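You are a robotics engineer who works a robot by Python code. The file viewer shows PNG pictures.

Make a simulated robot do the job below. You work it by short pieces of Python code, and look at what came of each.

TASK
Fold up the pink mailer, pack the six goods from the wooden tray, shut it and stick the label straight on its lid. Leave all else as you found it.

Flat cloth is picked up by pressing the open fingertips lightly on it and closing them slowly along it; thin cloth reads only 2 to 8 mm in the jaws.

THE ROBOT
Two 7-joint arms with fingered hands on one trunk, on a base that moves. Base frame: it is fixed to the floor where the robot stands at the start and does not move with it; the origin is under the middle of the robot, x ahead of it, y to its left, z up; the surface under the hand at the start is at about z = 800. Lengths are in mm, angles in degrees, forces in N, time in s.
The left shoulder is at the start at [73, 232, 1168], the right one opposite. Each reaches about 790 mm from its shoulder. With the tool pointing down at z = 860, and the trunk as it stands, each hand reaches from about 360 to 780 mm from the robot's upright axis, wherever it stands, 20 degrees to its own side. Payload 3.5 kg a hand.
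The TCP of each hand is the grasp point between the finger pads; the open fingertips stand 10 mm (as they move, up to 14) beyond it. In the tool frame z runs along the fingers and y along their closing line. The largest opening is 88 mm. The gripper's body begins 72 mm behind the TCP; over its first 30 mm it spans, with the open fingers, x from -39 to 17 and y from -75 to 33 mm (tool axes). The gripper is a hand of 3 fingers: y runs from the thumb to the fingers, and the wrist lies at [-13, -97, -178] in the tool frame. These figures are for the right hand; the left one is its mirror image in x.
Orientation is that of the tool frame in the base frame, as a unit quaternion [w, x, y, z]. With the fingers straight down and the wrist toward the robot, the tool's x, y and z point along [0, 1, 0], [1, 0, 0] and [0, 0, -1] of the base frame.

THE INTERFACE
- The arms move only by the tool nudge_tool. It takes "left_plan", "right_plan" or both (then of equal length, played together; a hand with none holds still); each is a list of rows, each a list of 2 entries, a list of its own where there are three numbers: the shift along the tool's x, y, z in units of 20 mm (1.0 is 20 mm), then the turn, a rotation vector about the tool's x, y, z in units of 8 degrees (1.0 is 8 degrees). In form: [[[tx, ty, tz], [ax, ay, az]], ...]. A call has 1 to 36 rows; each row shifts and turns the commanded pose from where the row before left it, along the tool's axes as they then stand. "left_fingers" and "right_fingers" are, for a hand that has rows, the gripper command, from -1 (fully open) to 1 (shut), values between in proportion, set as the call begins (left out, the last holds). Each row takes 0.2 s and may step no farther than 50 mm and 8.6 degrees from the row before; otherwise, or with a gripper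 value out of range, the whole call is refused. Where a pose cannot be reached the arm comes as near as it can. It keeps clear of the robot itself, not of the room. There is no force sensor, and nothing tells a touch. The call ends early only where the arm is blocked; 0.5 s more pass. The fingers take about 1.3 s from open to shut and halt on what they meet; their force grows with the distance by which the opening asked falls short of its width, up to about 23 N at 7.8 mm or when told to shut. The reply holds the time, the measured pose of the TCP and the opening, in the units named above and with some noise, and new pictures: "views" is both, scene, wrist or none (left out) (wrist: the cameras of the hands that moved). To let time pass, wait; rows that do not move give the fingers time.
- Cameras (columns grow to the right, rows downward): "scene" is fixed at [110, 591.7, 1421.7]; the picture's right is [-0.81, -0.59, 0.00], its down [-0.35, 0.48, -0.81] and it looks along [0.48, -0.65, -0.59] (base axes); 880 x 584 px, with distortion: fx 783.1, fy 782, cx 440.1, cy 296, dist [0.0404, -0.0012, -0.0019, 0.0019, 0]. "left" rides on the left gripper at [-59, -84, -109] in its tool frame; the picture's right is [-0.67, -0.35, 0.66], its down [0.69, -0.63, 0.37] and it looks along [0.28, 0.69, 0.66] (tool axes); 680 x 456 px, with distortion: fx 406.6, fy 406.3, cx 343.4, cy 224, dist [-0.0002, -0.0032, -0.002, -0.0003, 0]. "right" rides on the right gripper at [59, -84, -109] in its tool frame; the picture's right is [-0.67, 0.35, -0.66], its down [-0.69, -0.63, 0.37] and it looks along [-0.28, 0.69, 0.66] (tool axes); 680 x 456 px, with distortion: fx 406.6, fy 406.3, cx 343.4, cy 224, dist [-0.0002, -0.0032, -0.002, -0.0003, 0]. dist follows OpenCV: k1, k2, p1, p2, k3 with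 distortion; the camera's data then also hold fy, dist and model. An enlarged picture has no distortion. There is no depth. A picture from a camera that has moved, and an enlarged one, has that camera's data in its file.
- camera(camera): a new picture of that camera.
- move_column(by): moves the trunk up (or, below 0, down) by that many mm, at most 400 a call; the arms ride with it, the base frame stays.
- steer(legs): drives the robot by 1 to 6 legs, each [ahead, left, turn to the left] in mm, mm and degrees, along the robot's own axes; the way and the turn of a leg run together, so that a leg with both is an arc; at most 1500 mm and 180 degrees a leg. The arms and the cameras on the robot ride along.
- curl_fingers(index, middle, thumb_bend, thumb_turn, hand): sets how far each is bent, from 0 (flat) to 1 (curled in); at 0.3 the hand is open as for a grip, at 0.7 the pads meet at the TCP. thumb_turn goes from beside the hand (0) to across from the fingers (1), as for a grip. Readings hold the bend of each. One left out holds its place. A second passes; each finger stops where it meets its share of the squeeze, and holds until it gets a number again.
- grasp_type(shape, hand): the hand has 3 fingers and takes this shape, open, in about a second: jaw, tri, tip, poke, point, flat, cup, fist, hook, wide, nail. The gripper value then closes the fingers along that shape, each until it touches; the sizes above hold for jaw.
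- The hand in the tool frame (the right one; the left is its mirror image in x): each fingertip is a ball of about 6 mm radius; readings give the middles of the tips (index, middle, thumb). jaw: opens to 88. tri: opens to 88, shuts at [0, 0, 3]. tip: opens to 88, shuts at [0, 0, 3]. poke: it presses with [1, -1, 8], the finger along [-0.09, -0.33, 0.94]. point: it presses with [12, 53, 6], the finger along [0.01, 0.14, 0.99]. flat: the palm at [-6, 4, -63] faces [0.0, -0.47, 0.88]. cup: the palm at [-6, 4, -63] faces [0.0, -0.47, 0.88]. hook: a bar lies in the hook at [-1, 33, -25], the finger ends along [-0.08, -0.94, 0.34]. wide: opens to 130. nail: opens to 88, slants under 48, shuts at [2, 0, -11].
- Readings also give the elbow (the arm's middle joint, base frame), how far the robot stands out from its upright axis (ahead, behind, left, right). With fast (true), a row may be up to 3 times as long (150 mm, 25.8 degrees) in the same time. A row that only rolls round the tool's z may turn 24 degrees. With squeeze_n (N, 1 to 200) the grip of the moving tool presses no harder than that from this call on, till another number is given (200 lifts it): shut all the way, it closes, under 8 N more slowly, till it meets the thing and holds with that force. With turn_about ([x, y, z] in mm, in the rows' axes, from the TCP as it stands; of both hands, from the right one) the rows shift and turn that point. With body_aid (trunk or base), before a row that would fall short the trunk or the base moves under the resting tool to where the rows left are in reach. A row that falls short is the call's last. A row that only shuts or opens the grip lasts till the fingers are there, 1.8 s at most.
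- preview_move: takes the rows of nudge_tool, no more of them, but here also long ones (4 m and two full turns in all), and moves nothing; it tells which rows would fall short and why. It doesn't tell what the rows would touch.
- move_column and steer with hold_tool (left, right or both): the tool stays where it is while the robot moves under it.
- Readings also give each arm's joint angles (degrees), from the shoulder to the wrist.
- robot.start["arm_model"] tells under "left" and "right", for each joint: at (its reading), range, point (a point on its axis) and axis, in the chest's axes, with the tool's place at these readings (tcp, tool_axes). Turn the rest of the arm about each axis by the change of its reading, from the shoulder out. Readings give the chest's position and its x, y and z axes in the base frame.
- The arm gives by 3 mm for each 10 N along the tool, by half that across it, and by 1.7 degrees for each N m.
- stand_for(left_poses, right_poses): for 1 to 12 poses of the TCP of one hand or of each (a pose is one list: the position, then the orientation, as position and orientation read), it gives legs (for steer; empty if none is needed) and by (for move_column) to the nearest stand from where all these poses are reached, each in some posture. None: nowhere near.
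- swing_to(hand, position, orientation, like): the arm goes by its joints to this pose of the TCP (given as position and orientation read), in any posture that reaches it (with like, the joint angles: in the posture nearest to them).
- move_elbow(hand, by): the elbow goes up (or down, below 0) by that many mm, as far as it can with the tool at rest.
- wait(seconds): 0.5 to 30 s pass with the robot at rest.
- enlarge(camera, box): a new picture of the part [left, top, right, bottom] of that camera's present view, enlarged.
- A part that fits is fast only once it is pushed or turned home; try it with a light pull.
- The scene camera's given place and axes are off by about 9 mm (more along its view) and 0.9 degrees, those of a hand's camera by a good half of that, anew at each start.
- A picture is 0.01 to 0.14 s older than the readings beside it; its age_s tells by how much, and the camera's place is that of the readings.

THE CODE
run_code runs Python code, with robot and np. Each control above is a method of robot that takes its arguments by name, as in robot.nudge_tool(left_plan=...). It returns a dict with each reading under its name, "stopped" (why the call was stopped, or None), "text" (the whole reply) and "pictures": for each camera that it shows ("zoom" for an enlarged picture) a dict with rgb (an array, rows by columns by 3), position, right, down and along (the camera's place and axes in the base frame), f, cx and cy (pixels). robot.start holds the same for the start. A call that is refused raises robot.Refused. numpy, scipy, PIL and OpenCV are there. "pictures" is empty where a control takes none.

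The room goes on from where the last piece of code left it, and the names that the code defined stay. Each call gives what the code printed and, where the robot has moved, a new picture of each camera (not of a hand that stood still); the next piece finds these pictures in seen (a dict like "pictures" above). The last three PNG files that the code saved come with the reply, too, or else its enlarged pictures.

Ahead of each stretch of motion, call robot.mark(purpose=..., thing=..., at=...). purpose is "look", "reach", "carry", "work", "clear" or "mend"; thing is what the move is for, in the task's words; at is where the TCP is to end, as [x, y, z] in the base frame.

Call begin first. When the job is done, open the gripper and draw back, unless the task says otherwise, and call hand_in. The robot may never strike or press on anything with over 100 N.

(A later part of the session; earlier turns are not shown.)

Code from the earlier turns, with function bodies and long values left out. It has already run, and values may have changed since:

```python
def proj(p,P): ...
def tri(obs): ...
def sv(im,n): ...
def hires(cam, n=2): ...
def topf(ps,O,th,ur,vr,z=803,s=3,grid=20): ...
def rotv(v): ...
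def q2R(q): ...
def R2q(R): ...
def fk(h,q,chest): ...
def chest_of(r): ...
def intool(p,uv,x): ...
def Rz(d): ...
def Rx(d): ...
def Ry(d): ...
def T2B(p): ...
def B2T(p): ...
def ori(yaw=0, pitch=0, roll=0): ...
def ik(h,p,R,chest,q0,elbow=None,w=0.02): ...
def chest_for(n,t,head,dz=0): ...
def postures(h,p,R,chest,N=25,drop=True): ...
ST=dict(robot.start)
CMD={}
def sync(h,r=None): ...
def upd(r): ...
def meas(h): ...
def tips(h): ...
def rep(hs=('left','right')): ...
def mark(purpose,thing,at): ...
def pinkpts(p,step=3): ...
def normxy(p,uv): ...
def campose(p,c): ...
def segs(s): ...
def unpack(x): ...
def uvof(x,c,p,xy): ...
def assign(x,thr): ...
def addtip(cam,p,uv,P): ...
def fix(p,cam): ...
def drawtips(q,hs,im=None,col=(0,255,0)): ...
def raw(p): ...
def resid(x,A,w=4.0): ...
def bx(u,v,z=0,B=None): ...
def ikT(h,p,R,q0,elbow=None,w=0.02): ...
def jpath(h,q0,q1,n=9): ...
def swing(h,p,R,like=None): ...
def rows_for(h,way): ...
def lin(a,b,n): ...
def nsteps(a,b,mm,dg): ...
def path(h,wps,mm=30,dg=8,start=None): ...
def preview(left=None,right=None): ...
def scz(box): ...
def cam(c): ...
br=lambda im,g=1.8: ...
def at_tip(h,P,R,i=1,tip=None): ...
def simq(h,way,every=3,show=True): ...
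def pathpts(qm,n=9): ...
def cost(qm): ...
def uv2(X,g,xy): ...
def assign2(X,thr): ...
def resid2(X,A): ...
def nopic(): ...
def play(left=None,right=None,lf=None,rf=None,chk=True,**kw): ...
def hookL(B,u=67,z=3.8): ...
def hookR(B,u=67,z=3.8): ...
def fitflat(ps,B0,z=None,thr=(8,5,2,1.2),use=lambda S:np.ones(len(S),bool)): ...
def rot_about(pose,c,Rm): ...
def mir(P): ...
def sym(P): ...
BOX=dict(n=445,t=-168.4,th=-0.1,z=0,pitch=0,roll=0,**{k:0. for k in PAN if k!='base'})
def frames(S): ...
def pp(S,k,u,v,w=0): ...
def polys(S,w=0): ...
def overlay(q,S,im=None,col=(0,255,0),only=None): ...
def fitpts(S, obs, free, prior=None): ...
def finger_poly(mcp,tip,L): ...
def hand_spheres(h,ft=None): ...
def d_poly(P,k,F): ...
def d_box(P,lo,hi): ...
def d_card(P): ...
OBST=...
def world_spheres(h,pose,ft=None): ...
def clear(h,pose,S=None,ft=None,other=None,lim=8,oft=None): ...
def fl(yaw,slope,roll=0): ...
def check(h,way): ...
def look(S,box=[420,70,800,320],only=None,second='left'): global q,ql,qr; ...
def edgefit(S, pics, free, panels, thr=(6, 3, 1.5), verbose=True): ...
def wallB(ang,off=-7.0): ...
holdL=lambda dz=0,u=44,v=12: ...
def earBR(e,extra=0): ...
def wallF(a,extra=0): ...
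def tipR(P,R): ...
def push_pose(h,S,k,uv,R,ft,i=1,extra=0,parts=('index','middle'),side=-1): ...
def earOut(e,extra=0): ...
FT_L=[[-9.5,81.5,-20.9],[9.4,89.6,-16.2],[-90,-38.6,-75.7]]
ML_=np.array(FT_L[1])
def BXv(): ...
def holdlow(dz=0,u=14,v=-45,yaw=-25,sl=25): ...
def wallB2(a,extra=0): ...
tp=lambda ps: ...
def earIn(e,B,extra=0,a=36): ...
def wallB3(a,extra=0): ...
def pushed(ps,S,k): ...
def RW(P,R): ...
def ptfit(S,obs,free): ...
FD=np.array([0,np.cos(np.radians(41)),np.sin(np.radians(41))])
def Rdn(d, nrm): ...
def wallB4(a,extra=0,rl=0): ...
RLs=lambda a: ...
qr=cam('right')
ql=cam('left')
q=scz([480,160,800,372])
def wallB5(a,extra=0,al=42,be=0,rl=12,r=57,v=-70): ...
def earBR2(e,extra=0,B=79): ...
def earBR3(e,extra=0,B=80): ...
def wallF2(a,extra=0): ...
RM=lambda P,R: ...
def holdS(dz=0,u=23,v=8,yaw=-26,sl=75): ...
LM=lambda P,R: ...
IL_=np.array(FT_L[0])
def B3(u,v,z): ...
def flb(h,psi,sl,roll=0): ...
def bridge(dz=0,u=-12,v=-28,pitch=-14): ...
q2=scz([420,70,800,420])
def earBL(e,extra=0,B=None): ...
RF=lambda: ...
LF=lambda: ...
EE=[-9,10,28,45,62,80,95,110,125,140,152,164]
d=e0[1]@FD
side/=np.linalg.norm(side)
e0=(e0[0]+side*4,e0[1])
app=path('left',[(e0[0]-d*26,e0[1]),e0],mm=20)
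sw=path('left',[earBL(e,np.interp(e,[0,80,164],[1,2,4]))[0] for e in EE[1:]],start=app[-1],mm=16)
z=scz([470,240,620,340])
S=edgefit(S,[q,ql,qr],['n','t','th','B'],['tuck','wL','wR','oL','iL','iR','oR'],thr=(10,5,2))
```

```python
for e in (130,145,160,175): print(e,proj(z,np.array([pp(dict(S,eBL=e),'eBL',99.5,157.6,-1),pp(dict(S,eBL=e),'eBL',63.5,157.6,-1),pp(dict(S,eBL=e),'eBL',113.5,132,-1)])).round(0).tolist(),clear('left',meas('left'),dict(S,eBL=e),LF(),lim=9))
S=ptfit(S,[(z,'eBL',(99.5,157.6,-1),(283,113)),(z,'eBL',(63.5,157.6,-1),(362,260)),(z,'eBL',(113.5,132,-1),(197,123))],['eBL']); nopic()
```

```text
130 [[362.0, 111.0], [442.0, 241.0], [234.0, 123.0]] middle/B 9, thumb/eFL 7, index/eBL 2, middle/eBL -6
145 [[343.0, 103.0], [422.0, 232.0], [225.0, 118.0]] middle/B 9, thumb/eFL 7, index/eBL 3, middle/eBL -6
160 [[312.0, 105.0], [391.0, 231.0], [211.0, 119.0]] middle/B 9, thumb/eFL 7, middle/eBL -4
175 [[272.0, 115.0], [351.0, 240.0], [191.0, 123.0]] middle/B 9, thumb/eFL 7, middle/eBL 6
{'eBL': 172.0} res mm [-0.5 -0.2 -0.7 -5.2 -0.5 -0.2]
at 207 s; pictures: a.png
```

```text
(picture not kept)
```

```python
BOX.update(n=510.6,t=-138.0,th=20.4,B=56,eBL=101)
def earFL(e,extra=0):
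    S=dict(BOX,eFL=e)
    R=flb('left',np.interp(e,[0,60,110,165],[68,76,84,88]),np.interp(e,[0,60,165],[26,30,34]))
    if e<95: return push_pose('left',S,'eFL',(-57-27,105+np.interp(e,[0,50,90],[34,40,43])),R,FT_L,i=1,extra=extra),S
    return push_pose('left',S,'eFL',(-57-31,105+np.interp(e,[100,120,165],[27,35,42])),R,FT_L,i=0,extra=extra),S
EE=[0,18,36,54,72,88,104,120,135,150,162]
for e in EE:
    w,S_=earFL(e); print(e,(w[0]+w[1]@IL_).round(0),(w[0]+w[1]@np.array(ML_)).round(0),clear('left',w,S_,FT_L,other=meas('right'),oft=RF(),lim=14))
back=[earBL(e,-1,56)[0] for e in (150,125,104)]
f0=earFL(0,-7)[0]
tr=[LM(B3(15,140,42),flb('left',62,30)),LM(B3(-35,178,42),flb('left',66,27)),LM(B3(-74,172,32),flb('left',68,26)),f0]
way=path('left',back+[w+(26,) for w in tr],mm=17)
for l in way: print((l[0]+l[1]@np.array(ML_)).round(0),clear('left',l,BOX,FT_L,lim=10))
sw=path('left',[earFL(e,np.interp(e,[0,90,162],[1,2,6]))[0] for e in EE[1:]],start=way[-1],mm=17)
o=simq('left',way+sw,every=3)
```

```text
0 [381. -36. 830.] [401. -30. 828.] middle/eFL -0
18 [391. -29. 831.] [411. -24. 828.] middle/eFL -0
36 [403. -25. 831.] [423. -21. 828.] middle/eFL -0
54 [416. -26. 832.] [436. -22. 829.] middle/eFL -0
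72 [427. -31. 832.] [448. -28. 829.] index/eFL 11, middle/eFL 0
88 [436. -39. 832.] [457. -37. 829.] index/eFL 6, middle/eFL -0
104 [447. -48. 833.] [468. -47. 829.] index/eFL 1, middle/eFL 0
120 [456. -59. 833.] [476. -58. 829.] index/eFL -0, middle/eFL 4
135 [457. -69. 833.] [478. -69. 829.] index/eFL -0, middle/eFL 9
150 [455. -80. 833.] [476. -80. 829.] index/eFL -0, middle/eFL 13
162 [451. -88. 832.] [472. -89. 829.] index/F 11, index/eFL -0
[527. -53. 831.] index/eBL 9, middle/eBL -7
[520. -47. 834.] index/eBL 6, middle/eBL -7
[514. -42. 837.] index/eBL 5, middle/eBL -6
[510. -36. 839.] index/eBL 1, middle/eBL -6
[507. -29. 840.] index/eBL 3, middle/eBL -1
[491. -16. 842.] 
[476.  -2. 844.] 
[456.   4. 844.] 
[436.  11. 844.] 
[416.  17. 844.] 
[399.   7. 839.] 
[381.  -3. 834.] 
[388. -18. 831.] middle/eFL 8
[395. -33. 828.] middle/eFL 7
0 q [  47.   37.  -35.  125.   57. -101.   87.] e 0.0 wrist [349.  51. 967.] elbow [269. 299. 846.]
3 q [ 42.  45. -33. 130.  57. -90.  71.] e 0.0 wrist [339.  91. 963.] elbow [251. 344. 859.]
6 q [ 35.  57. -28. 137.  61. -80.  57.] e 0.0 wrist [318. 143. 967.] elbow [221. 401. 889.]
9 q [  13.   20.   -0.  144.   72. -106.   27.] e 10.0 wrist [277. 179. 953.] elbow [ 95. 288. 759.]
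12 q [   8.   -5.    0.  144.   66. -116.   11.] e 16.7 wrist [260. 150. 932.] elbow [ 43. 168. 744.]
15 q [  12.   -9.    3.  142.   67. -122.   10.] e 0.0 wrist [274. 147. 941.] elbow [ 62. 146. 746.]
18 q [  25.   -1.    7.  132.   80. -130.   16.] e 0.0 wrist [338. 152. 954.] elbow [135. 173. 752.]
21 q [  34.    1.    7.  121.   83. -131.   14.] e 0.0 wrist [388. 128. 961.] elbow [180. 167. 767.]
24 q [  36.   -0.    3.  119.   82. -132.   16.] e 0.0 wrist [392.  98. 966.] elbow [188. 154. 771.]
at 207 s; pictures: none, as the robot has not moved
```

```python
def earFL(e,extra=0):
    S=dict(BOX,eFL=e)
    R=flb('left',np.interp(e,[0,60,110,165],[97,92,88,88]),np.interp(e,[0,60,165],[26,30,34]))
    if e<95: return push_pose('left',S,'eFL',(-57-np.interp(e,[0,50],[22,27]),105+np.interp(e,[0,50,90],[38,40,43])),R,FT_L,i=1,extra=extra),S
    return push_pose('left',S,'eFL',(-57-31,105+np.interp(e,[100,120,165],[27,35,42])),R,FT_L,i=0,extra=extra),S
for e in EE[:6]:
    w,S_=earFL(e); print(e,(w[0]+w[1]@IL_).round(0),(w[0]+w[1]@np.array(ML_)).round(0),clear('left',w,S_,FT_L,other=meas('right'),oft=RF(),lim=14))
f0=earFL(0,-6)[0]
tr=[LM(B3(15,140,42),flb('left',68,30)),LM(B3(-30,176,40),flb('left',84,27)),LM(B3(-72,172,31),flb('left',96,26)),f0]
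way=path('left',back+[w+(26,) for w in tr],mm=17)
for l in way[4:]: print((l[0]+l[1]@np.array(ML_)).round(0),clear('left',l,BOX,FT_L,lim=10))
sw=path('left',[earFL(e,np.interp(e,[0,90,162],[1,2,6]))[0] for e in EE[1:]],start=way[-1],mm=17)
o=simq('left',way+sw,every=3); print(o[10][2].round(0))
```

```text
0 [376. -23. 825.] [397. -28. 823.] middle/eFL 0
18 [391. -17. 827.] [411. -21. 825.] middle/eFL -0
36 [403. -17. 830.] [424. -20. 827.] middle/eFL 0
54 [416. -20. 832.] [436. -22. 829.] middle/eFL 0
72 [427. -26. 832.] [448. -28. 829.] middle/eFL -0
88 [436. -35. 832.] [457. -37. 829.] index/eFL 9, middle/eFL -0
[507. -29. 840.] index/eBL 3, middle/eBL -1
[492. -16. 842.] 
[476.  -2. 844.] 
[458.   4. 843.] 
[440.  10. 843.] 
[421.  17. 842.] 
[402.   7. 837.] 
[383.  -2. 833.] 
[387. -16. 828.] middle/eFL 8
[391. -30. 822.] middle/eFL 6
0 q [  47.   37.  -35.  125.   57. -101.   87.] e 0.0 wrist [349.  51. 967.] elbow [269. 299. 846.]
3 q [ 42.  45. -33. 130.  57. -90.  71.] e 0.0 wrist [339.  91. 963.] elbow [251. 344. 859.]
6 q [ 34.  60. -26. 134.  67. -73.  45.] e 0.0 wrist [334. 159. 967.] elbow [217. 412. 901.]
9 q [ 22.  70. -18. 135.  83. -53.  12.] e 0.0 wrist [326. 215. 954.] elbow [169. 455. 933.]
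12 q [ 25.  66. -23. 131.  93. -54.  -5.] e 0.0 wrist [337. 200. 936.] elbow [182. 441. 915.]
15 q [ 30.  64. -26. 127.  93. -57.  -3.] e 0.0 wrist [359. 192. 937.] elbow [200. 429. 911.]
18 q [ 38.  62. -29. 124.  90. -62.   7.] e 0.0 wrist [382. 172. 954.] elbow [229. 413. 915.]
21 q [ 47.  55. -34. 119.  85. -68.  17.] e 0.0 wrist [399. 131. 961.] elbow [263. 378. 906.]
24 q [ 51.  51. -38. 120.  82. -72.  25.] e 0.0 wrist [392.  98. 966.] elbow [280. 355. 902.]
[[  45.  130. 1045.]
 [  62.  195. 1045.]
 [  86.  276. 1012.]
 [ 170.  454.  931.]
 [ 237.  385.  928.]
 [ 329.  215.  947.]
 [ 343.  175.  913.]]
at 207 s; pictures: none, as the robot has not moved
```

```python
mark('work','mailer left front ear',sw[-1][0])
play(left=way+sw)
rep()
S=dict(BOX,eFL=158)
look(S,[420,70,800,420]); z=scz([480,220,680,353])
S=edgefit(S,[q,ql,qr],['n','t','th','B','F'],['tuck','wL','wR','oL','iL','iR','oR','F'],thr=(8,4,2))
sv(overlay(q,S,br(q['rgb'],1.3)),'a.png'); sv(overlay(z,S,br(z['rgb'],1.4),only=['eBL','eFL','F']),'b.png');  sv(np.hstack([overlay(ql,S,br(ql['rgb'],1.4)),overlay(qr,S,br(qr['rgb'],1.2))]),'c.png')
```

```text
left 25 rows; ik err 0.0, limit margin 9, elbow t min 299, forearm clear 87, end q [51, 51, -38, 120, 82, -72, 25] elbow [280. 355. 902.]
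left T [427.  -16.5 803.3] err [ 1.6 -1.   1.9] rot [-0.5 -0.1 -0.1] gap 137.6 bend [0.03, 0.0, 0.01, 0.0] 
   tips [[447.4, -90.3, 833.3], [468.5, -92.7, 830.9], [326.0, -6.4, 872.8]] q [52, 54, -40, 120, 82, -69, 25] elb [288. 359. 911.]
right T [ 460.6 -183.7  823.5] err [-0.1  0.4 10.1] rot [ 0.2 -2.2 -0.1] gap 48.3 bend [0.31, 0.3, 0.52, 0.99] 
   tips [[504.7, -163.5, 811.2], [508.9, -176.7, 810.4], [445.9, -184.3, 823.8]] q [65, 34, -35, 104, 86, -117, 72] elb [ 238. -419.  905.]
{'n': 512.8, 't': -139.1, 'th': 20.2, 'B': 60.4, 'F': 86.2} n 251 med 0.48
at 213 s; pictures: scene, right, left, a.png, b.png, c.png
```

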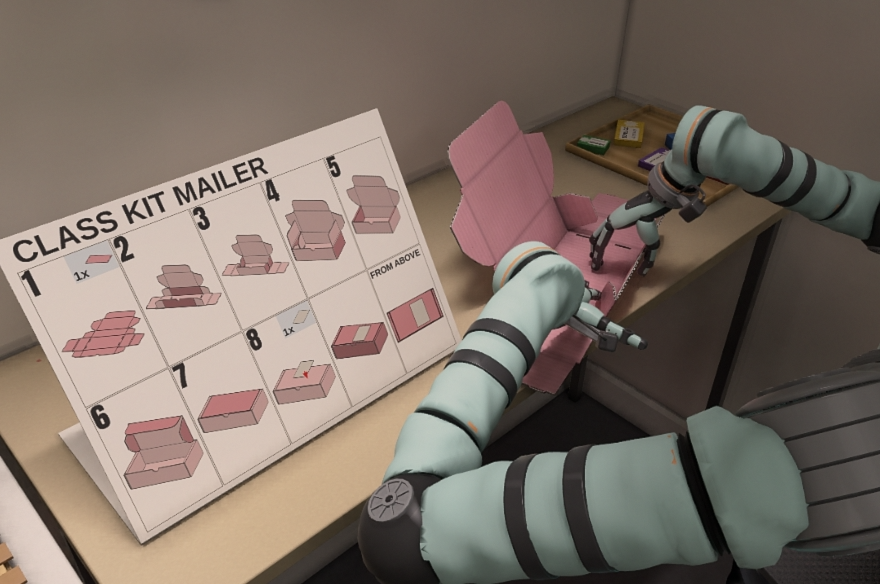

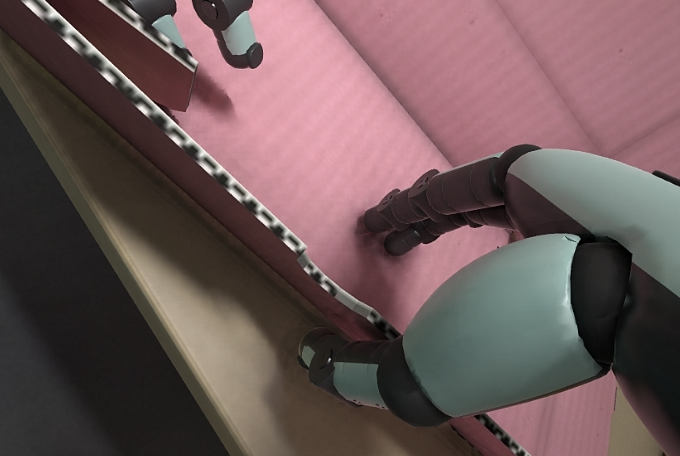

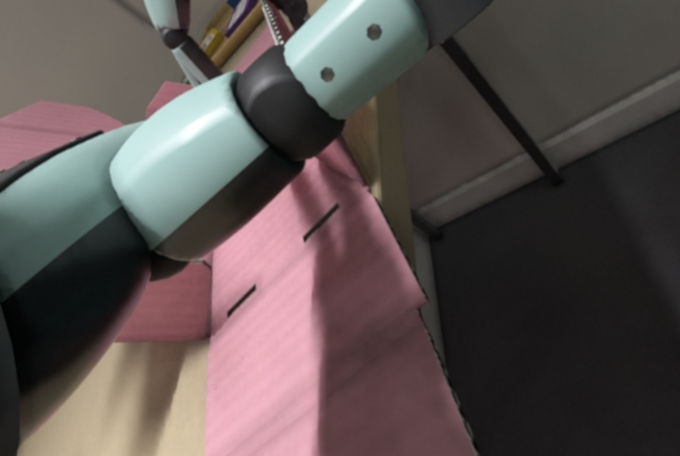

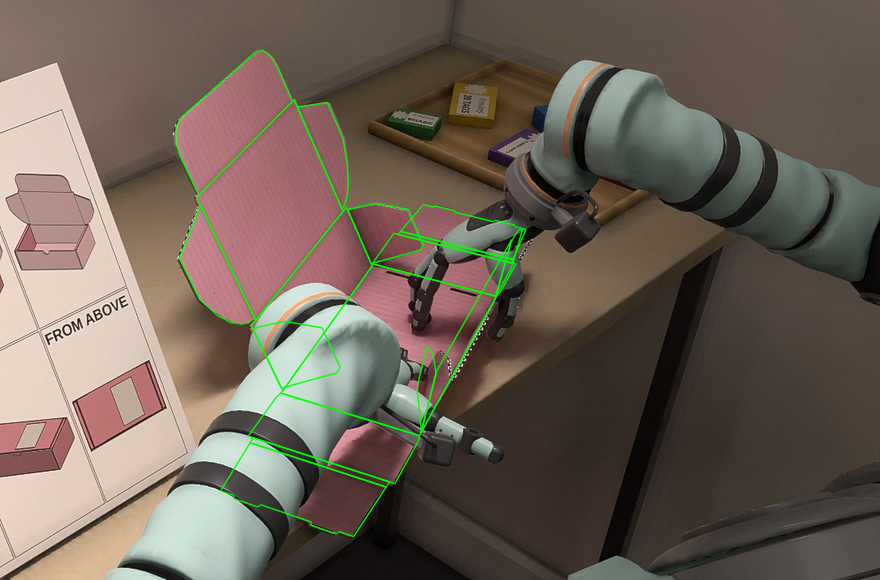

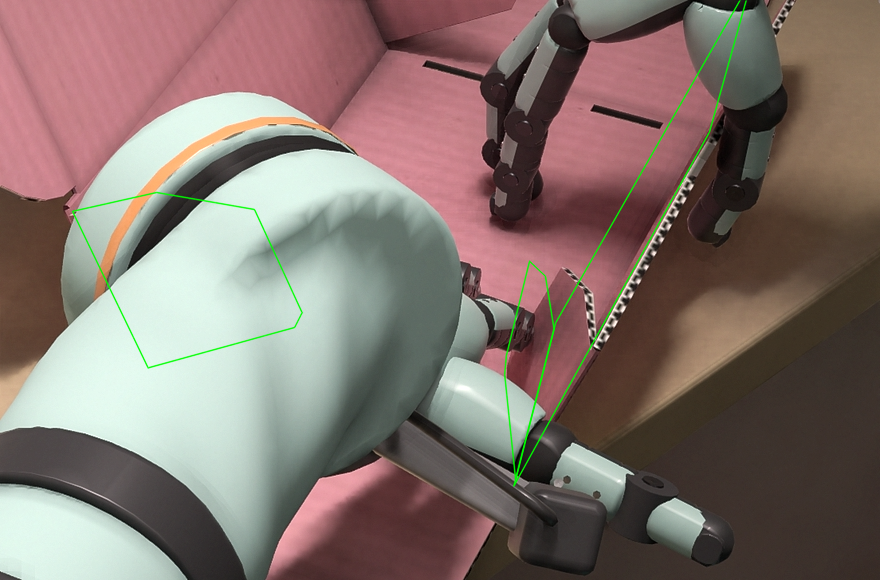

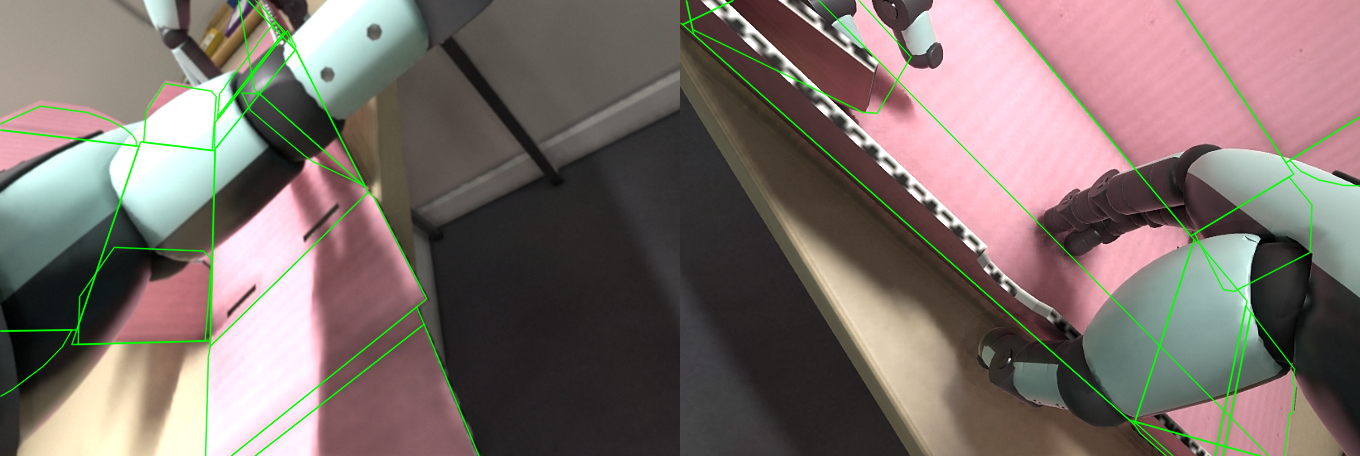

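```python
obs=[(z,'eFL',(-99.5,157.6,0),(567,269)),(z,'eFL',(-113.5,132,0),(586,290)),(z,'F',(-117.7,105,0),(597,349)),(qr,'eFL',(-99.5,157.6,0),(195,64)),(qr,'eFL',(-63.5,157.6,1),(186,110)),(qr,'F',(-117.7,13,0),(302,250))]
S=ptfit(dict(S,F=68,eFL=150),obs,['F','eFL'])
print(ST['right_fingertips'],ST['right_bend'])
print(clear('left',meas('left'),S,LF(),lim=9)); nopic()
```

```text
{'F': 72.6, 'eFL': 157.9} res mm [-0.5 -1.8  1.4 -0.3  1.7 -1.4  3.5  2.   3.1  1.2  0.9  0.8]
[[5.0, 49.8, 2.1], [-8.9, 49.7, 3.1], [4.2, -13.8, 2.5]] [0.31, 0.3, 0.52, 0.99]
index/eFL -1
at 213 s; pictures: a.png
```

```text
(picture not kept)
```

```python
BOX.update(n=512.8,t=-139.1,th=20.2,B=60,F=80,eFL=88)
def wallBL(a,extra=0,v=80):
    S=dict(BOX,B=a); R=flb('left',np.interp(a,[60,90],[79,88]),np.interp(a,[60,90],[16,14]))
    return push_pose('left',S,'B',(57+np.interp(a,[60,90],[47,53]),v),R,FT_L,i=0,extra=extra),S
for a in (60,70,80,92):
    w,S_=wallBL(a); print(a,(w[0]+w[1]@IL_).round(0),(w[0]+w[1]@np.array(ML_)).round(0),clear('left',w,S_,FT_L,lim=22))
back=[earFL(e,-2)[0] for e in (145,120,96)]
b0=wallBL(60,-4)[0]; d=b0[1]@FD
tr=[LM(B3(-10,130,33),flb('left',84,28)),LM(B3(60,132,38),flb('left',76,20)),(b0[0]-d*32,b0[1]),b0]
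way=path('left',back+[w+(24,) for w in tr],mm=17)
for l in way: print((l[0]+l[1]@np.array(ML_)).round(0),clear('left',l,BOX,FT_L,lim=14))
sw=path('left',[wallBL(a,x)[0] for a,x in ((70,4),(81,6),(92,7))],start=way[-1],mm=12)
o=simq('left',way+sw,every=3)
```

```text
60 [573. -32. 834.] [594. -30. 833.] thumb/card 12, palm/card -3, wrist/card 7, index/B 0, middle/B 13, index/lid 8, middle/lid 16, index/eBL 1, middle/eBL 15, index/wL 9, middle/wL 11, palm/wL 20
70 [565. -34. 843.] [587. -34. 842.] thumb/card 16, palm/card 2, wrist/card 9, index/B 0, middle/B 16, index/lid 5, middle/lid 17, index/eBL 1, middle/eBL 17, index/wL 6, middle/wL 13, palm/wL 21
80 [557. -38. 849.] [578. -38. 849.] thumb/card 21, palm/card 6, wrist/card 12, index/B 0, middle/B 17, index/lid 3, middle/lid 18, index/eBL 1, middle/eBL 19, index/wL 4, middle/wL 16, palm/wL 20
92 [545. -42. 854.] [566. -44. 854.] palm/card 13, wrist/card 17, index/B -0, middle/B 19, index/lid 2, middle/lid 19, index/eBL 1, middle/eBL 20, index/wL 3, middle/wL 19, palm/wL 19
[471. -85. 831.] index/eFL -7, middle/eFL -3
[475. -78. 833.] index/eFL -6, middle/eFL -2
[475. -69. 834.] index/eFL -7, middle/eFL -5
[474. -60. 834.] index/eFL -7, middle/eFL -4
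[468. -51. 834.] index/eFL -6, middle/eFL -7
[461. -42. 833.] index/eFL 5, middle/eFL -4
[459. -21. 835.] 
[480. -12. 837.] 
[502.  -3. 838.] 
[524.   5. 840.] 
[543.   3. 840.] middle/B 12, middle/eBL 11
[562.   0. 840.] index/B 9, middle/B 8, index/eBL 8, middle/eBL 9, middle/wL 10
[581.  -2. 840.] middle/card 11, palm/card 2, index/B 4, index/lid 12, index/eBL 4, index/wL 10, middle/wL 13
[589. -16. 836.] thumb/card 12, palm/card -2, wrist/card 12, index/B 3, index/lid 10, index/eBL 4, index/wL 10, middle/wL 13
[597. -29. 831.] thumb/card 8, palm/card -7, wrist/card 3, index/B 4, index/lid 11, index/eBL 5, index/wL 11
0 q [ 52.  54. -39. 119.  83. -69.  23.] e 0.0 wrist [396. 107. 967.] elbow [282. 365. 915.]
3 q [ 49.  58. -36. 120.  86. -65.  18.] e 0.0 wrist [399. 134. 966.] elbow [267. 385. 920.]
6 q [ 36.  64. -29. 127.  81. -57.  17.] e 0.0 wrist [365. 177. 951.] elbow [220. 422. 917.]
9 q [ 33.  60. -25. 118.  76. -47.  10.] e 0.0 wrist [396. 199. 924.] elbow [209. 416. 895.]
12 q [ 40.  54. -26. 101.  91. -44. -12.] e 0.0 wrist [461. 202. 908.] elbow [240. 384. 885.]
15 q [ 44.  49. -28.  97.  90. -45. -13.] e 0.0 wrist [475. 176. 904.] elbow [257. 361. 878.]
18 q [ 44.  50. -27.  99. 100. -49. -21.] e 0.0 wrist [472. 177. 913.] elbow [256. 364. 879.]
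at 213 s; pictures: none, as the robot has not moved
```

```python
def cdist(h,pose,ft,k='card'):
    N,P,r=world_spheres(h,pose,ft); return (OBST[k](P)-r).min()
for psi in (62,67,72):
  for sl in (14,22):
    for roll in (0,30):
      out=[]
      for a,r_ in ((60,44),(90,52)):
        S_=dict(BOX,B=a); w=push_pose('left',S_,'B',(57+r_,84),flb('left',psi+(a-60)*0.3,sl,roll),FT_L,i=0,extra=-4); d=w[1]@FD
        out.append('%d: tip %s card %.0f/%.0f %s'%(a,(w[0]+w[1]@IL_).round(0),cdist('left',w,FT_L),cdist('left',(w[0]-d*26,w[1]),FT_L),clear('left',w,S_,FT_L,lim=3.5)))
      print(psi,sl,roll,' | '.join(out))
```

```text
62 14 0 60: tip [578. -26. 827.] card 17/25 index/B 3 | 90: tip [555. -34. 853.] card 33/41 
62 14 30 60: tip [577. -26. 827.] card 22/31 thumb/table -7, camera/table -4, index/B 3, thumb/iL -7, camera/iL 1 | 90: tip [555. -34. 853.] card 38/48 
62 22 0 60: tip [580. -25. 826.] card 20/28  | 90: tip [555. -34. 853.] card 39/47 index/wL 2
62 22 30 60: tip [579. -25. 826.] card 24/33 thumb/table -1, middle/wL 3, thumb/iL -3 | 90: tip [554. -34. 853.] card 44/53 index/wL 1
67 14 0 60: tip [576. -26. 828.] card 10/18  | 90: tip [553. -35. 853.] card 26/34 
67 14 30 60: tip [575. -27. 828.] card 15/24 thumb/table -7, camera/table -5, thumb/iL -7 | 90: tip [553. -35. 853.] card 31/41 
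67 22 0 60: tip [577. -26. 827.] card 14/22 index/B 3 | 90: tip [553. -35. 853.] card 32/40 index/wL 3
67 22 30 60: tip [577. -26. 827.] card 18/27 thumb/table 1, index/B 3, middle/wL 2, thumb/iL -1 | 90: tip [553. -35. 853.] card 37/46 index/wL 3
72 14 0 60: tip [574. -27. 829.] card 3/11 palm/card 3 | 90: tip [551. -35. 853.] card 19/27 
72 14 30 60: tip [574. -27. 829.] card 8/17 thumb/table -7, camera/table -4, thumb/iL -7 | 90: tip [551. -36. 853.] card 24/33 
72 22 0 60: tip [575. -27. 828.] card 7/15 index/B 3 | 90: tip [551. -35. 853.] card 25/33 
72 22 30 60: tip [575. -27. 828.] card 12/21 thumb/table 2, middle/wL 2, thumb/iL -0 | 90: tip [551. -36. 853.] card 30/39
at 213 s; pictures: none, as the robot has not moved
```

```python
def wallBL(a,extra=0):
    S=dict(BOX,B=a); R=flb('left',np.interp(a,[60,90],[64,76]),np.interp(a,[60,90],[19,16]),5)
    return push_pose('left',S,'B',(57+np.interp(a,[60,90],[44,51]),np.interp(a,[60,80],[83,78])),R,FT_L,i=0,extra=extra),S
b0=wallBL(60,-4)[0]; d=b0[1]@FD
tr=[LM(B3(-10,130,33),flb('left',82,28)),LM(B3(55,134,36),flb('left',68,21)),(b0[0]-d*34,b0[1]),b0]
way=path('left',back+[w+(24,) for w in tr],mm=17)
sw=path('left',[wallBL(a,x)[0] for a,x in ((70,4),(81,7),(92,8))],start=way[-1],mm=12)
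for l in way[7:]: print((l[0]+l[1]@np.array(ML_)).round(0),clear('left',l,BOX,FT_L,lim=12))
print([round(cdist('left',l,FT_L)) for l in way+sw])
assert min(cdist('left',l,FT_L) for l in way+sw)>12
mark('work','mailer back wall',sw[-1][0])
play(left=way+sw)
rep()
S=dict(BOX,B=88,F=85)
look(S,[420,70,800,420]); z=scz([480,220,680,353])
S=edgefit(S,[q,ql,qr],['n','t','th','B','F','lid'],['tuck','wL','wR','oL','iL','iR','oR','F'],thr=(8,4,2))
sv(overlay(q,S,br(q['rgb'],1.3)),'a.png'); sv(overlay(z,S,br(z['rgb'],1.4),only=['eBL','eFL','F']),'b.png')
```

```text
[479. -12. 836.] 
[499.  -4. 837.] 
[518.   6. 838.] 
[537.   5. 838.] 
[556.   4. 838.] index/B 10, middle/B 11, index/eBL 9, middle/eBL 11
[576.   3. 838.] index/B 3, index/eBL 4, middle/wL 12
[587.  -9. 832.] index/B 3, index/eBL 4, middle/wL 11
[599. -20. 827.] index/B 4, index/eBL 4
[112, 108, 106, 104, 105, 107, 111, 95, 79, 63, 52, 40, 27, 22, 16, 21, 26, 33, 39]
left 19 rows; ik err 0.0, limit margin 16, elbow t min 355, forearm clear 52, end q [42, 52, -30, 109, 70, -45, 6] elbow [250. 373. 882.]
left T [521.3  18.4 802.3] err [1.5 0.9 2.6] rot [-0.3  0.   0.2] gap 140.0 bend [0.0, 0.0, 0.0, 0.0] 
   tips [[546.0, -43.1, 854.1], [565.9, -40.7, 855.3], [406.4, 24.0, 846.7]] q [43, 54, -32, 110, 70, -43, 8] elb [250. 376. 894.]
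right T [ 461.  -183.4  823.7] err [ 0.3  0.7 10.3] rot [ 0.2 -2.2 -0.1] gap 46.9 bend [0.31, 0.3, 0.5, 0.99] 
   tips [[505.1, -163.2, 811.4], [509.4, -176.4, 810.6], [448.3, -183.7, 823.5]] q [64, 34, -35, 104, 86, -117, 71] elb [ 239. -418.  906.]
{'n': 512.9, 't': -138.0, 'th': 20.2, 'B': 94.2, 'F': 77.0, 'lid': -1.8} n 181 med 0.33
at 217 s; pictures: scene, left, a.png, b.png
```

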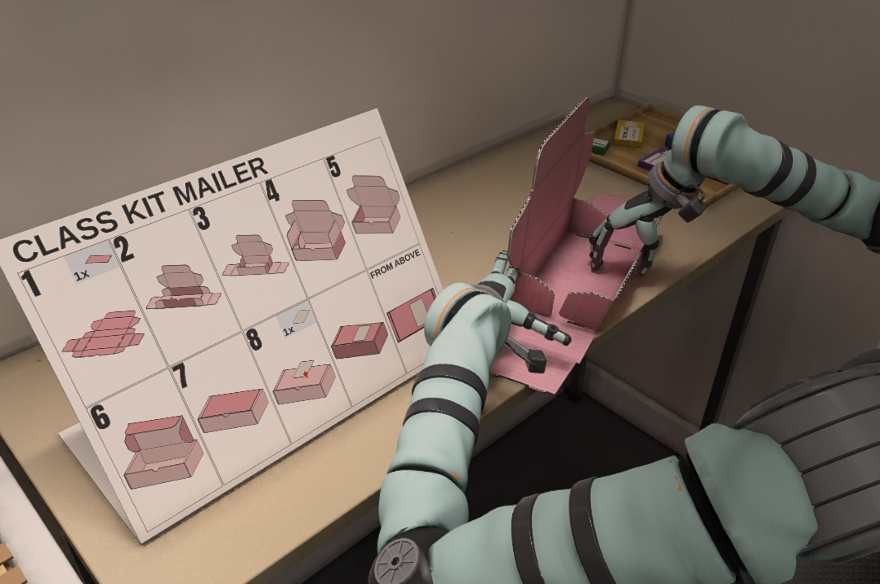

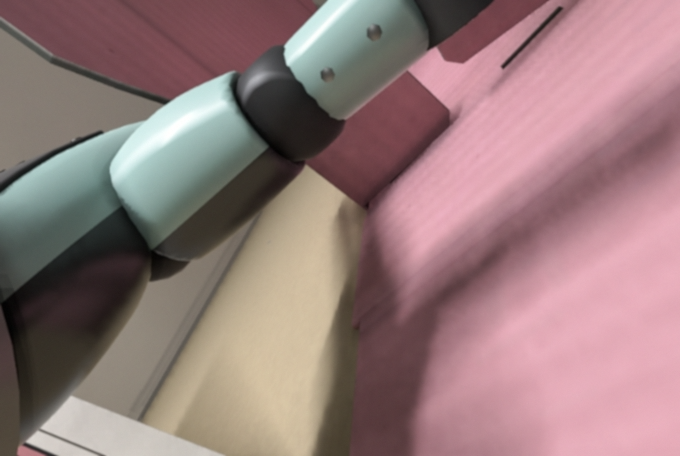

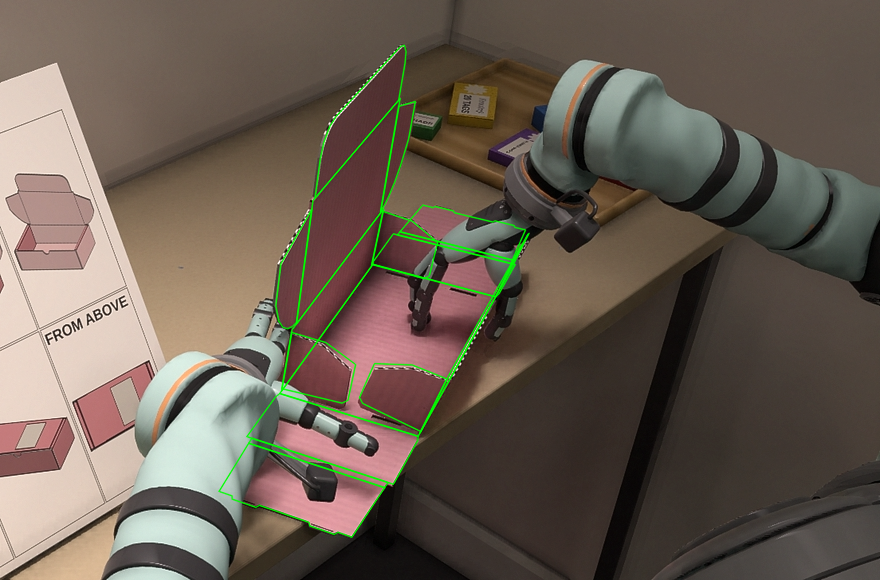

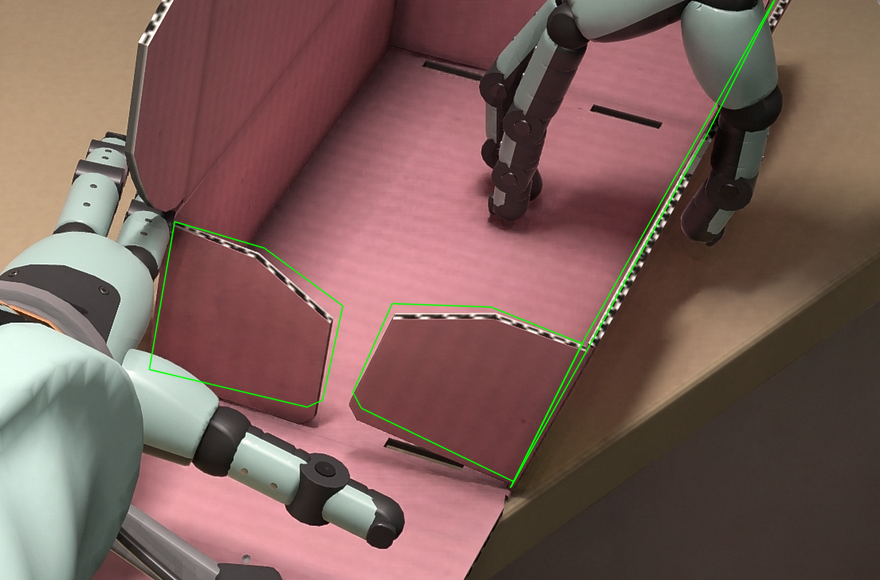

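```python
S=ptfit(S,[(z,'eBL',(99.5,157.6,0),(331,320)),(z,'eBL',(113.5,132,0),(260,254)),(z,'eFL',(-99.5,157.6,0),(395,317)),(z,'eFL',(-113.5,132,0),(497,316)),(z,'F',(-117.7,105,0),(590,349))],['eBL','eFL','F'])
BOX.update(n=512.9,t=-138.0,th=20.2,B=82,F=88,eBL=92,eFL=82,lid=-1)
def FTg(h,G):
    f=np.array([[5,G/2-0.5,2.5],[-9,G/2,3],[0,-G/2,2.]]); return f if h=='right' else f*[-1,1,1]
gval=lambda G:float(np.clip(1-2*(G-13)/87,-1,1))
def flapL(a,bc,p,u,d,G=66,extra=0):
    S=dict(BOX,oL=a,sL=bc/2,iL=bc/2); R=ori(BOX['th']-90,p); ft=FTg('left',G)
    return push_pose('left',S,'iL',(u+9,176+d),R,ft,i=1,extra=extra),S,ft
def show(h,w,S_,ft,lim=8,oth=None):
    o='right' if h=='left' else 'left'
    T=[Rz(-BOX['th'])@(w[0]+w[1]@t_-np.array([BOX['n'],BOX['t'],0])) for t_ in ft]
    print('   mid uvz',T[1].round(0),'thumb',T[2].round(0),clear(h,w,S_,ft,other=meas(o) if oth is None else oth,oft=np.array(ST[o+'_fingertips']),lim=lim))
PL=[(0,0,62,-41,44),(10,0,62,-41,44),(20,0,60,-40,43),(32,1,56,-34,42),(45,3,52,-26,41),(58,6,48,-16,40),(70,10,46,-8,40),(82,16,46,-2,40),(90,26,47,-2,40),(90,45,47,-2,41),(90,62,41,-2,42),(90,78,35,-2,42),(90,92,31,-2,42),(90,106,29,-2,42)]
for P_ in PL:
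    w,S_,ft=flapL(*P_); print(P_,end=''); show('left',w,S_,ft)
nopic()
```

```text
{'eBL': 91.8, 'eFL': 79.2, 'F': 74.3} res mm [ 1.3  0.5 -0.   0.5 -0.3 -0.1  0.1  0.1  1.1 -1.9]
(0, 0, 62, -41, 44)   mid uvz [-32. 220. 763.] thumb [-41. 252. 705.] middle/table 5, middle/iL 0
(10, 0, 62, -41, 44)   mid uvz [-32. 224. 790.] thumb [-41. 255. 733.] middle/table 6, middle/iL 0
(20, 0, 60, -40, 43)   mid uvz [-31. 221. 814.] thumb [-40. 255. 758.] middle/iL 0
(32, 1, 56, -34, 42)   mid uvz [-25. 213. 841.] thumb [-34. 251. 787.] index/iL 7, middle/iL 0
(45, 3, 52, -26, 41)   mid uvz [-17. 196. 868.] thumb [-26. 238. 816.] index/iL 5, middle/iL -0
(58, 6, 48, -16, 40)   mid uvz [ -7. 174. 888.] thumb [-16. 219. 840.] index/iL 5, middle/iL 0
(70, 10, 46, -8, 40)   mid uvz [  1. 149. 902.] thumb [ -8. 195. 855.] index/iL 4, middle/iL -0
(82, 16, 46, -2, 40)   mid uvz [  7. 119. 908.] thumb [ -2. 165. 862.] index/iL 1, middle/iL 0
(90, 26, 47, -2, 40)   mid uvz [  7.  96. 907.] thumb [ -2. 142. 860.] index/iL 1, middle/iL 0
(90, 45, 47, -2, 41)   mid uvz [  7.  82. 902.] thumb [ -2. 128. 854.] index/iL 0, middle/iL 0
(90, 62, 41, -2, 42)   mid uvz [  7.  71. 894.] thumb [ -2. 122. 851.] thumb/eFL 5, thumb/oL 6, index/iL 0, middle/iL 0
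(90, 78, 35, -2, 42)   mid uvz [  7.  65. 883.] thumb [ -2. 119. 846.] thumb/eFL 1, thumb/oL 3, index/iL 0, middle/iL 0
(90, 92, 31, -2, 42)   mid uvz [  7.  62. 872.] thumb [ -2. 119. 839.] thumb/eFL 0, thumb/oL 3, index/iL 0, middle/iL -0
(90, 106, 29, -2, 42)   mid uvz [  7.  61. 861.] thumb [ -2. 119. 830.] thumb/eFL 1, thumb/oL 3, index/iL -0, middle/iL -0
at 217 s; pictures: a.png
```

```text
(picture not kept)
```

```python
BOX.update(F=74,eFL=79)
p,R=CMD['left']; d=R@FD; U=Rz(BOX['th'])@np.array([1.,0,0]); V=Rz(BOX['th'])@np.array([0,1.,0]); Z=np.array([0,0,1.])
Rj=ori(BOX['th']-90,62); fj=FTg('left',100)[1]
pre=at_tip('left',B3(-52,282,-8),Rj,tip=fj)
way=path('left',[(p+U*9-d*8,R,14),(p+U*10-d*42,R,22),LM(B3(-20,200,55),flb('left',82,6)),pre],mm=30)
for l in way: print((l[0]+l[1]@np.array(ML_)).round(0),clear('left',l,BOX,FT_L,lim=14),'|',round(cdist('left',l,FT_L)))
print(clear('left',pre,BOX,FTg('left',100),lim=40))
o=simq('left',way+path('left',[flapL(*P_)[0] for P_ in PL],start=way[-1],mm=25),every=2)
```

```text
[568. -33. 855.] index/B -7, middle/B 9, index/lid -3, middle/lid 10, index/eBL -6, middle/eBL 11, index/wL -1, middle/wL 3 | 34
[560. -19. 860.] index/B -6, middle/B 9, index/lid -1, middle/lid 11, index/eBL -5, middle/eBL 11, index/wL -1, middle/wL 2 | 39
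[551.  -5. 864.] index/B 6, middle/B 10, index/eBL 5, middle/eBL 12, index/wL 1, middle/wL 3 | 44
[526.   4. 863.] middle/wL 8 | 58
[501.  13. 862.]  | 70
[475.  23. 860.]  | 83
[450.  33. 859.]  | 96
[425.  43. 857.]  | 111
[411.  58. 854.]  | 117
[396.  74. 850.]  | 126
[382.  90. 844.]  | 137
[368. 107. 838.]  | 149
middle/iL 40
0 q [ 43.  55. -32. 108.  72. -42.   5.] e 0.0 wrist [438. 165. 923.] elbow [251. 382. 896.]
2 q [ 39.  61. -29. 113.  75. -40.   4.] e 0.0 wrist [421. 193. 932.] elbow [232. 409. 911.]
4 q [ 28.  65. -25. 121.  77. -31.  -3.] e 0.0 wrist [377. 221. 913.] elbow [189. 438. 915.]
6 q [ 16.  71. -22. 126.  87. -19. -19.] e 0.0 wrist [334. 248. 893.] elbow [147. 463. 931.]
8 q [ -1.  53.  -6. 124. 119. -34. -56.] e 0.0 wrist [305. 281. 850.] elbow [ 64. 436. 860.]
10 q [ -5.  36.   2. 112. 144. -58. -77.] e 0.0 wrist [295. 313. 783.] elbow [ 18. 384. 810.]
12 q [ -2.  31.   1. 104. 152. -68. -82.] e 0.0 wrist [306. 305. 744.] elbow [ 27. 357. 790.]
14 q [  5.  27.  -3. 100. 147. -64. -83.] e 0.0 wrist [334. 266. 733.] elbow [ 58. 334. 775.]
16 q [  4.  30.  -2. 105. 145. -61. -80.] e 0.0 wrist [333. 269. 761.] elbow [ 57. 346. 782.]
18 q [  5.  37.  -3. 113. 138. -51. -71.] e 0.0 wrist [339. 266. 813.] elbow [ 73. 374. 800.]
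20 q [  9.  44.  -5. 118. 131. -44. -62.] e 0.0 wrist [349. 257. 856.] elbow [101. 397. 822.]
22 q [ 16.  52. -10. 120. 124. -36. -51.] e 0.0 wrist [365. 241. 895.] elbow [140. 415. 851.]
24 q [ 25.  57. -16. 120. 116. -31. -40.] e 0.0 wrist [382. 221. 923.] elbow [179. 420. 878.]
26 q [ 33.  58. -21. 119. 109. -29. -32.] e 0.0 wrist [398. 197. 937.] elbow [211. 409. 889.]
28 q [ 39.  53. -27. 115. 102. -27. -27.] e 0.0 wrist [414. 163. 936.] elbow [238. 384. 883.]
30 q [ 46.  52. -32. 113.  90. -32. -13.] e 0.0 wrist [424. 136. 945.] elbow [261. 367. 890.]
32 q [ 52.  52. -36. 111.  85. -42.   0.] e 0.0 wrist [431. 115. 960.] elbow [283. 356. 907.]
33 q [ 52.  51. -37. 111.  84. -43.   1.] e 0.0 wrist [432. 112. 956.] elbow [285. 353. 907.]
at 217 s; pictures: none, as the robot has not moved
```

```python
way=path('left',[(p+U*9-d*8-Z*4,R,14),(p+U*10-d*42-Z*13,R,22),LM(B3(-20,200,52),flb('left',82,6)),pre],mm=30)
mark('reach','mailer left side flap',flapL(*PL[0])[0][0])
play(left=way)
upd(robot.grasp_type(shape='jaw',hand='left'))
rep(); print(ST['left_fingertips'])
S=dict(BOX)
look(S,[420,70,800,420]); z=scz([480,220,680,353])
S=edgefit(S,[q,z,ql,qr],['n','t','th','B','F','lid','eBL','eFL','eBR'],['tuck','wL','wR','oL','iL','iR','oR','F','eBL','eFL','eBR'],thr=(8,4,2))
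sv(overlay(q,S,br(q['rgb'],1.3)),'a.png'); sv(overlay(z,S,br(z['rgb'],1.4),only=['eBL','eFL','F']),'b.png')
```

```text
left 12 rows; ik err 0.0, limit margin 9, elbow t min 368, forearm clear 68, end q [-5, 32, 3, 106, 155, -70, -82] elbow [ 12. 368. 799.]
left T [349.7 129.4 750.4] err [ 0.4 -0.7 -0.9] rot [-0.1  0.   0. ] gap 85.7 bend [0.29, 0.27, 0.19, 0.92] 
   tips [[353.9, 104.4, 794.9], [368.4, 106.1, 795.6], [332.6, 148.8, 703.4]] q [-6, 33, 3, 106, 156, -69, -84] elb [ 16. 369. 801.]
right T [ 460.6 -183.5  823.6] err [-0.1  0.6 10.2] rot [ 0.2 -2.2 -0.1] gap 44.3 bend [0.31, 0.3, 0.65, 0.99] 
   tips [[504.7, -163.2, 811.3], [509.0, -176.5, 810.5], [449.3, -182.8, 824.3]] q [65, 34, -35, 104, 86, -117, 71] elb [ 235. -416.  907.]
[[-4.7, 51.0, 1.2], [9.5, 53.2, 3.9], [-9.3, -52.8, 0.7]]
{'n': 512.3, 't': -137.9, 'th': 20.4, 'B': 82.4, 'F': 77.8, 'lid': -0.1, 'eBL': 90.2, 'eFL': 80.3, 'eBR': 84.2} n 434 med 0.30
at 221 s; pictures: scene, left, a.png, b.png
```

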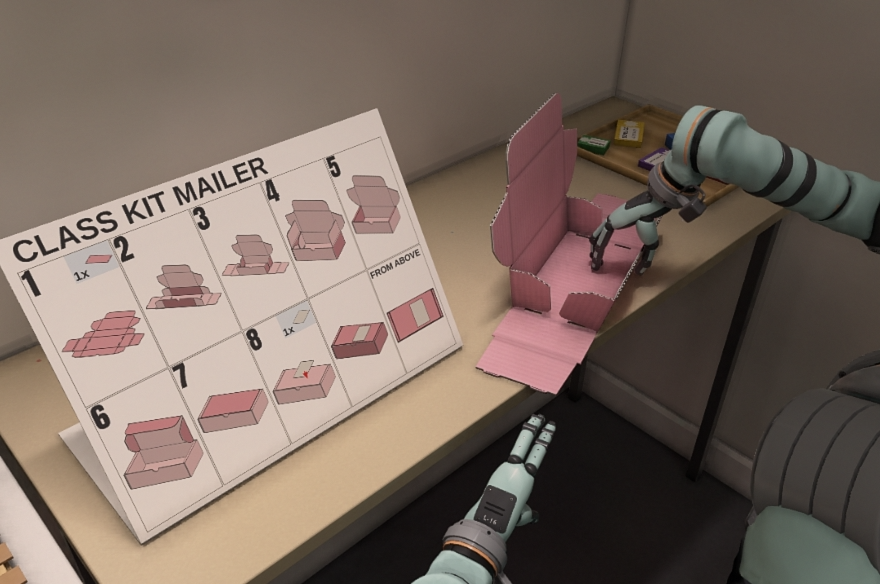

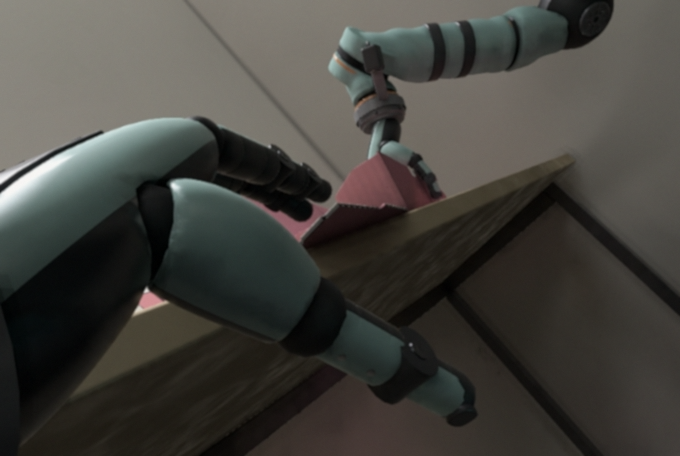

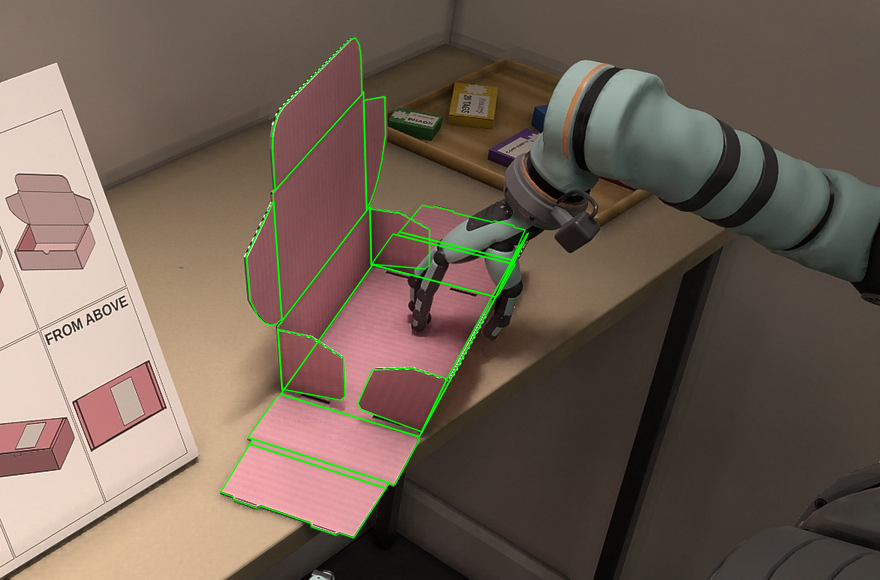

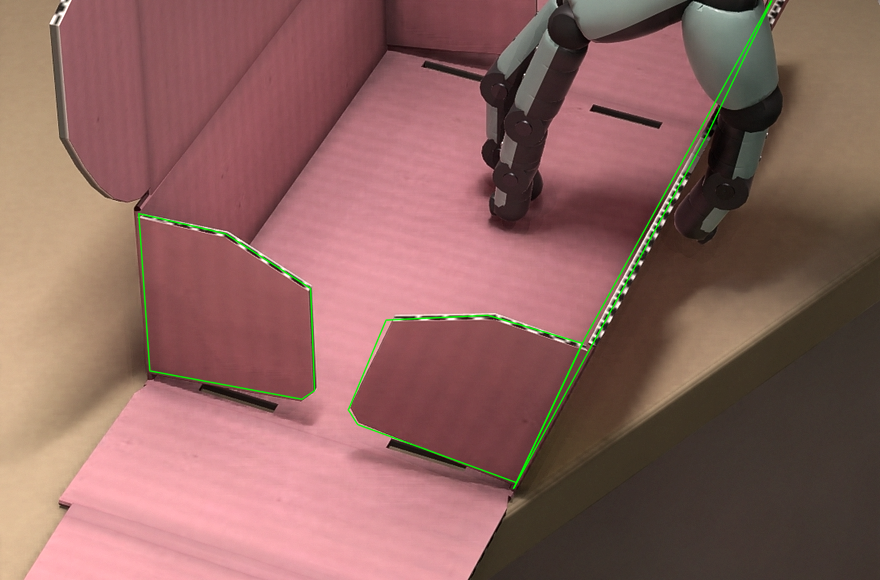

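```python
BOX.update(n=512.4,t=-137.9,th=20.4,B=82.4,F=76,lid=0,eBL=90,eFL=80,eBR=84)
w0=flapL(0,0,62,-42,44,66,-4)[0]
way=path('left',[(w0[0]+V*28+Z*2,w0[1],18),(w0[0],w0[1],15)]+[flapL(*P_,66,np.interp(P_[0],[0,90],[0,2]))[0] for P_ in PL[1:9]],mm=24)
print([round(cdist('left',l,FTg('left',66),'table')) for l in way])
mark('work','mailer left side flap',way[-1][0])
play(left=way,lf=gval(66))
rep(); print(ST['left_fingertips'])
S=dict(BOX,oL=90,sL=13,iL=13)
look(S,[420,70,800,420]); z=scz([450,180,690,340])
sv(overlay(z,S,br(z['rgb'],1.4),only=['eBL','eFL','F','oL','sL','iL','base']),'a.png'); sv(np.hstack([overlay(ql,S,br(ql['rgb'],1.4)),overlay(qr,S,br(qr['rgb'],1.2))]),'c.png')
```

```text
[38, 27, 17, 12, 7, 7, 7, 7, 13, 22, 18, 12, 15, 23, 34, 41, 49, 52, 55, 52]
left 20 rows; ik err 0.0, limit margin 10, elbow t min 337, forearm clear 74, end q [42, 56, -31, 115, 102, -22, -28] elbow [244. 391. 898.]
left T [467.3 -28.3 885.9] err [-1.8 -1.1  1.5] rot [-0.3 -0.1 -0.3] gap 52.5 bend [0.47, 0.46, 0.46, 0.99] 
   tips [[470.8, -51.6, 906.8], [485.0, -47.4, 907.2], [460.3, -8.9, 859.2]] q [37, 49, -22, 116, 100, -32, -25] elb [233. 372. 865.]
right T [ 460.7 -183.5  823.6] err [ 0.   0.6 10.2] rot [ 0.2 -2.2 -0.1] gap 44.3 bend [0.31, 0.3, 0.65, 0.99] 
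   tips [[504.8, -163.2, 811.3], [509.1, -176.5, 810.5], [449.4, -182.8, 824.3]] q [65, 34, -35, 104, 86, -117, 71] elb [ 235. -416.  902.]
[[-4.7, 31.0, 2.8], [10.1, 31.9, 3.2], [0.1, -33.6, 2.9]]
at 226 s; pictures: scene, left, a.png, c.png
```

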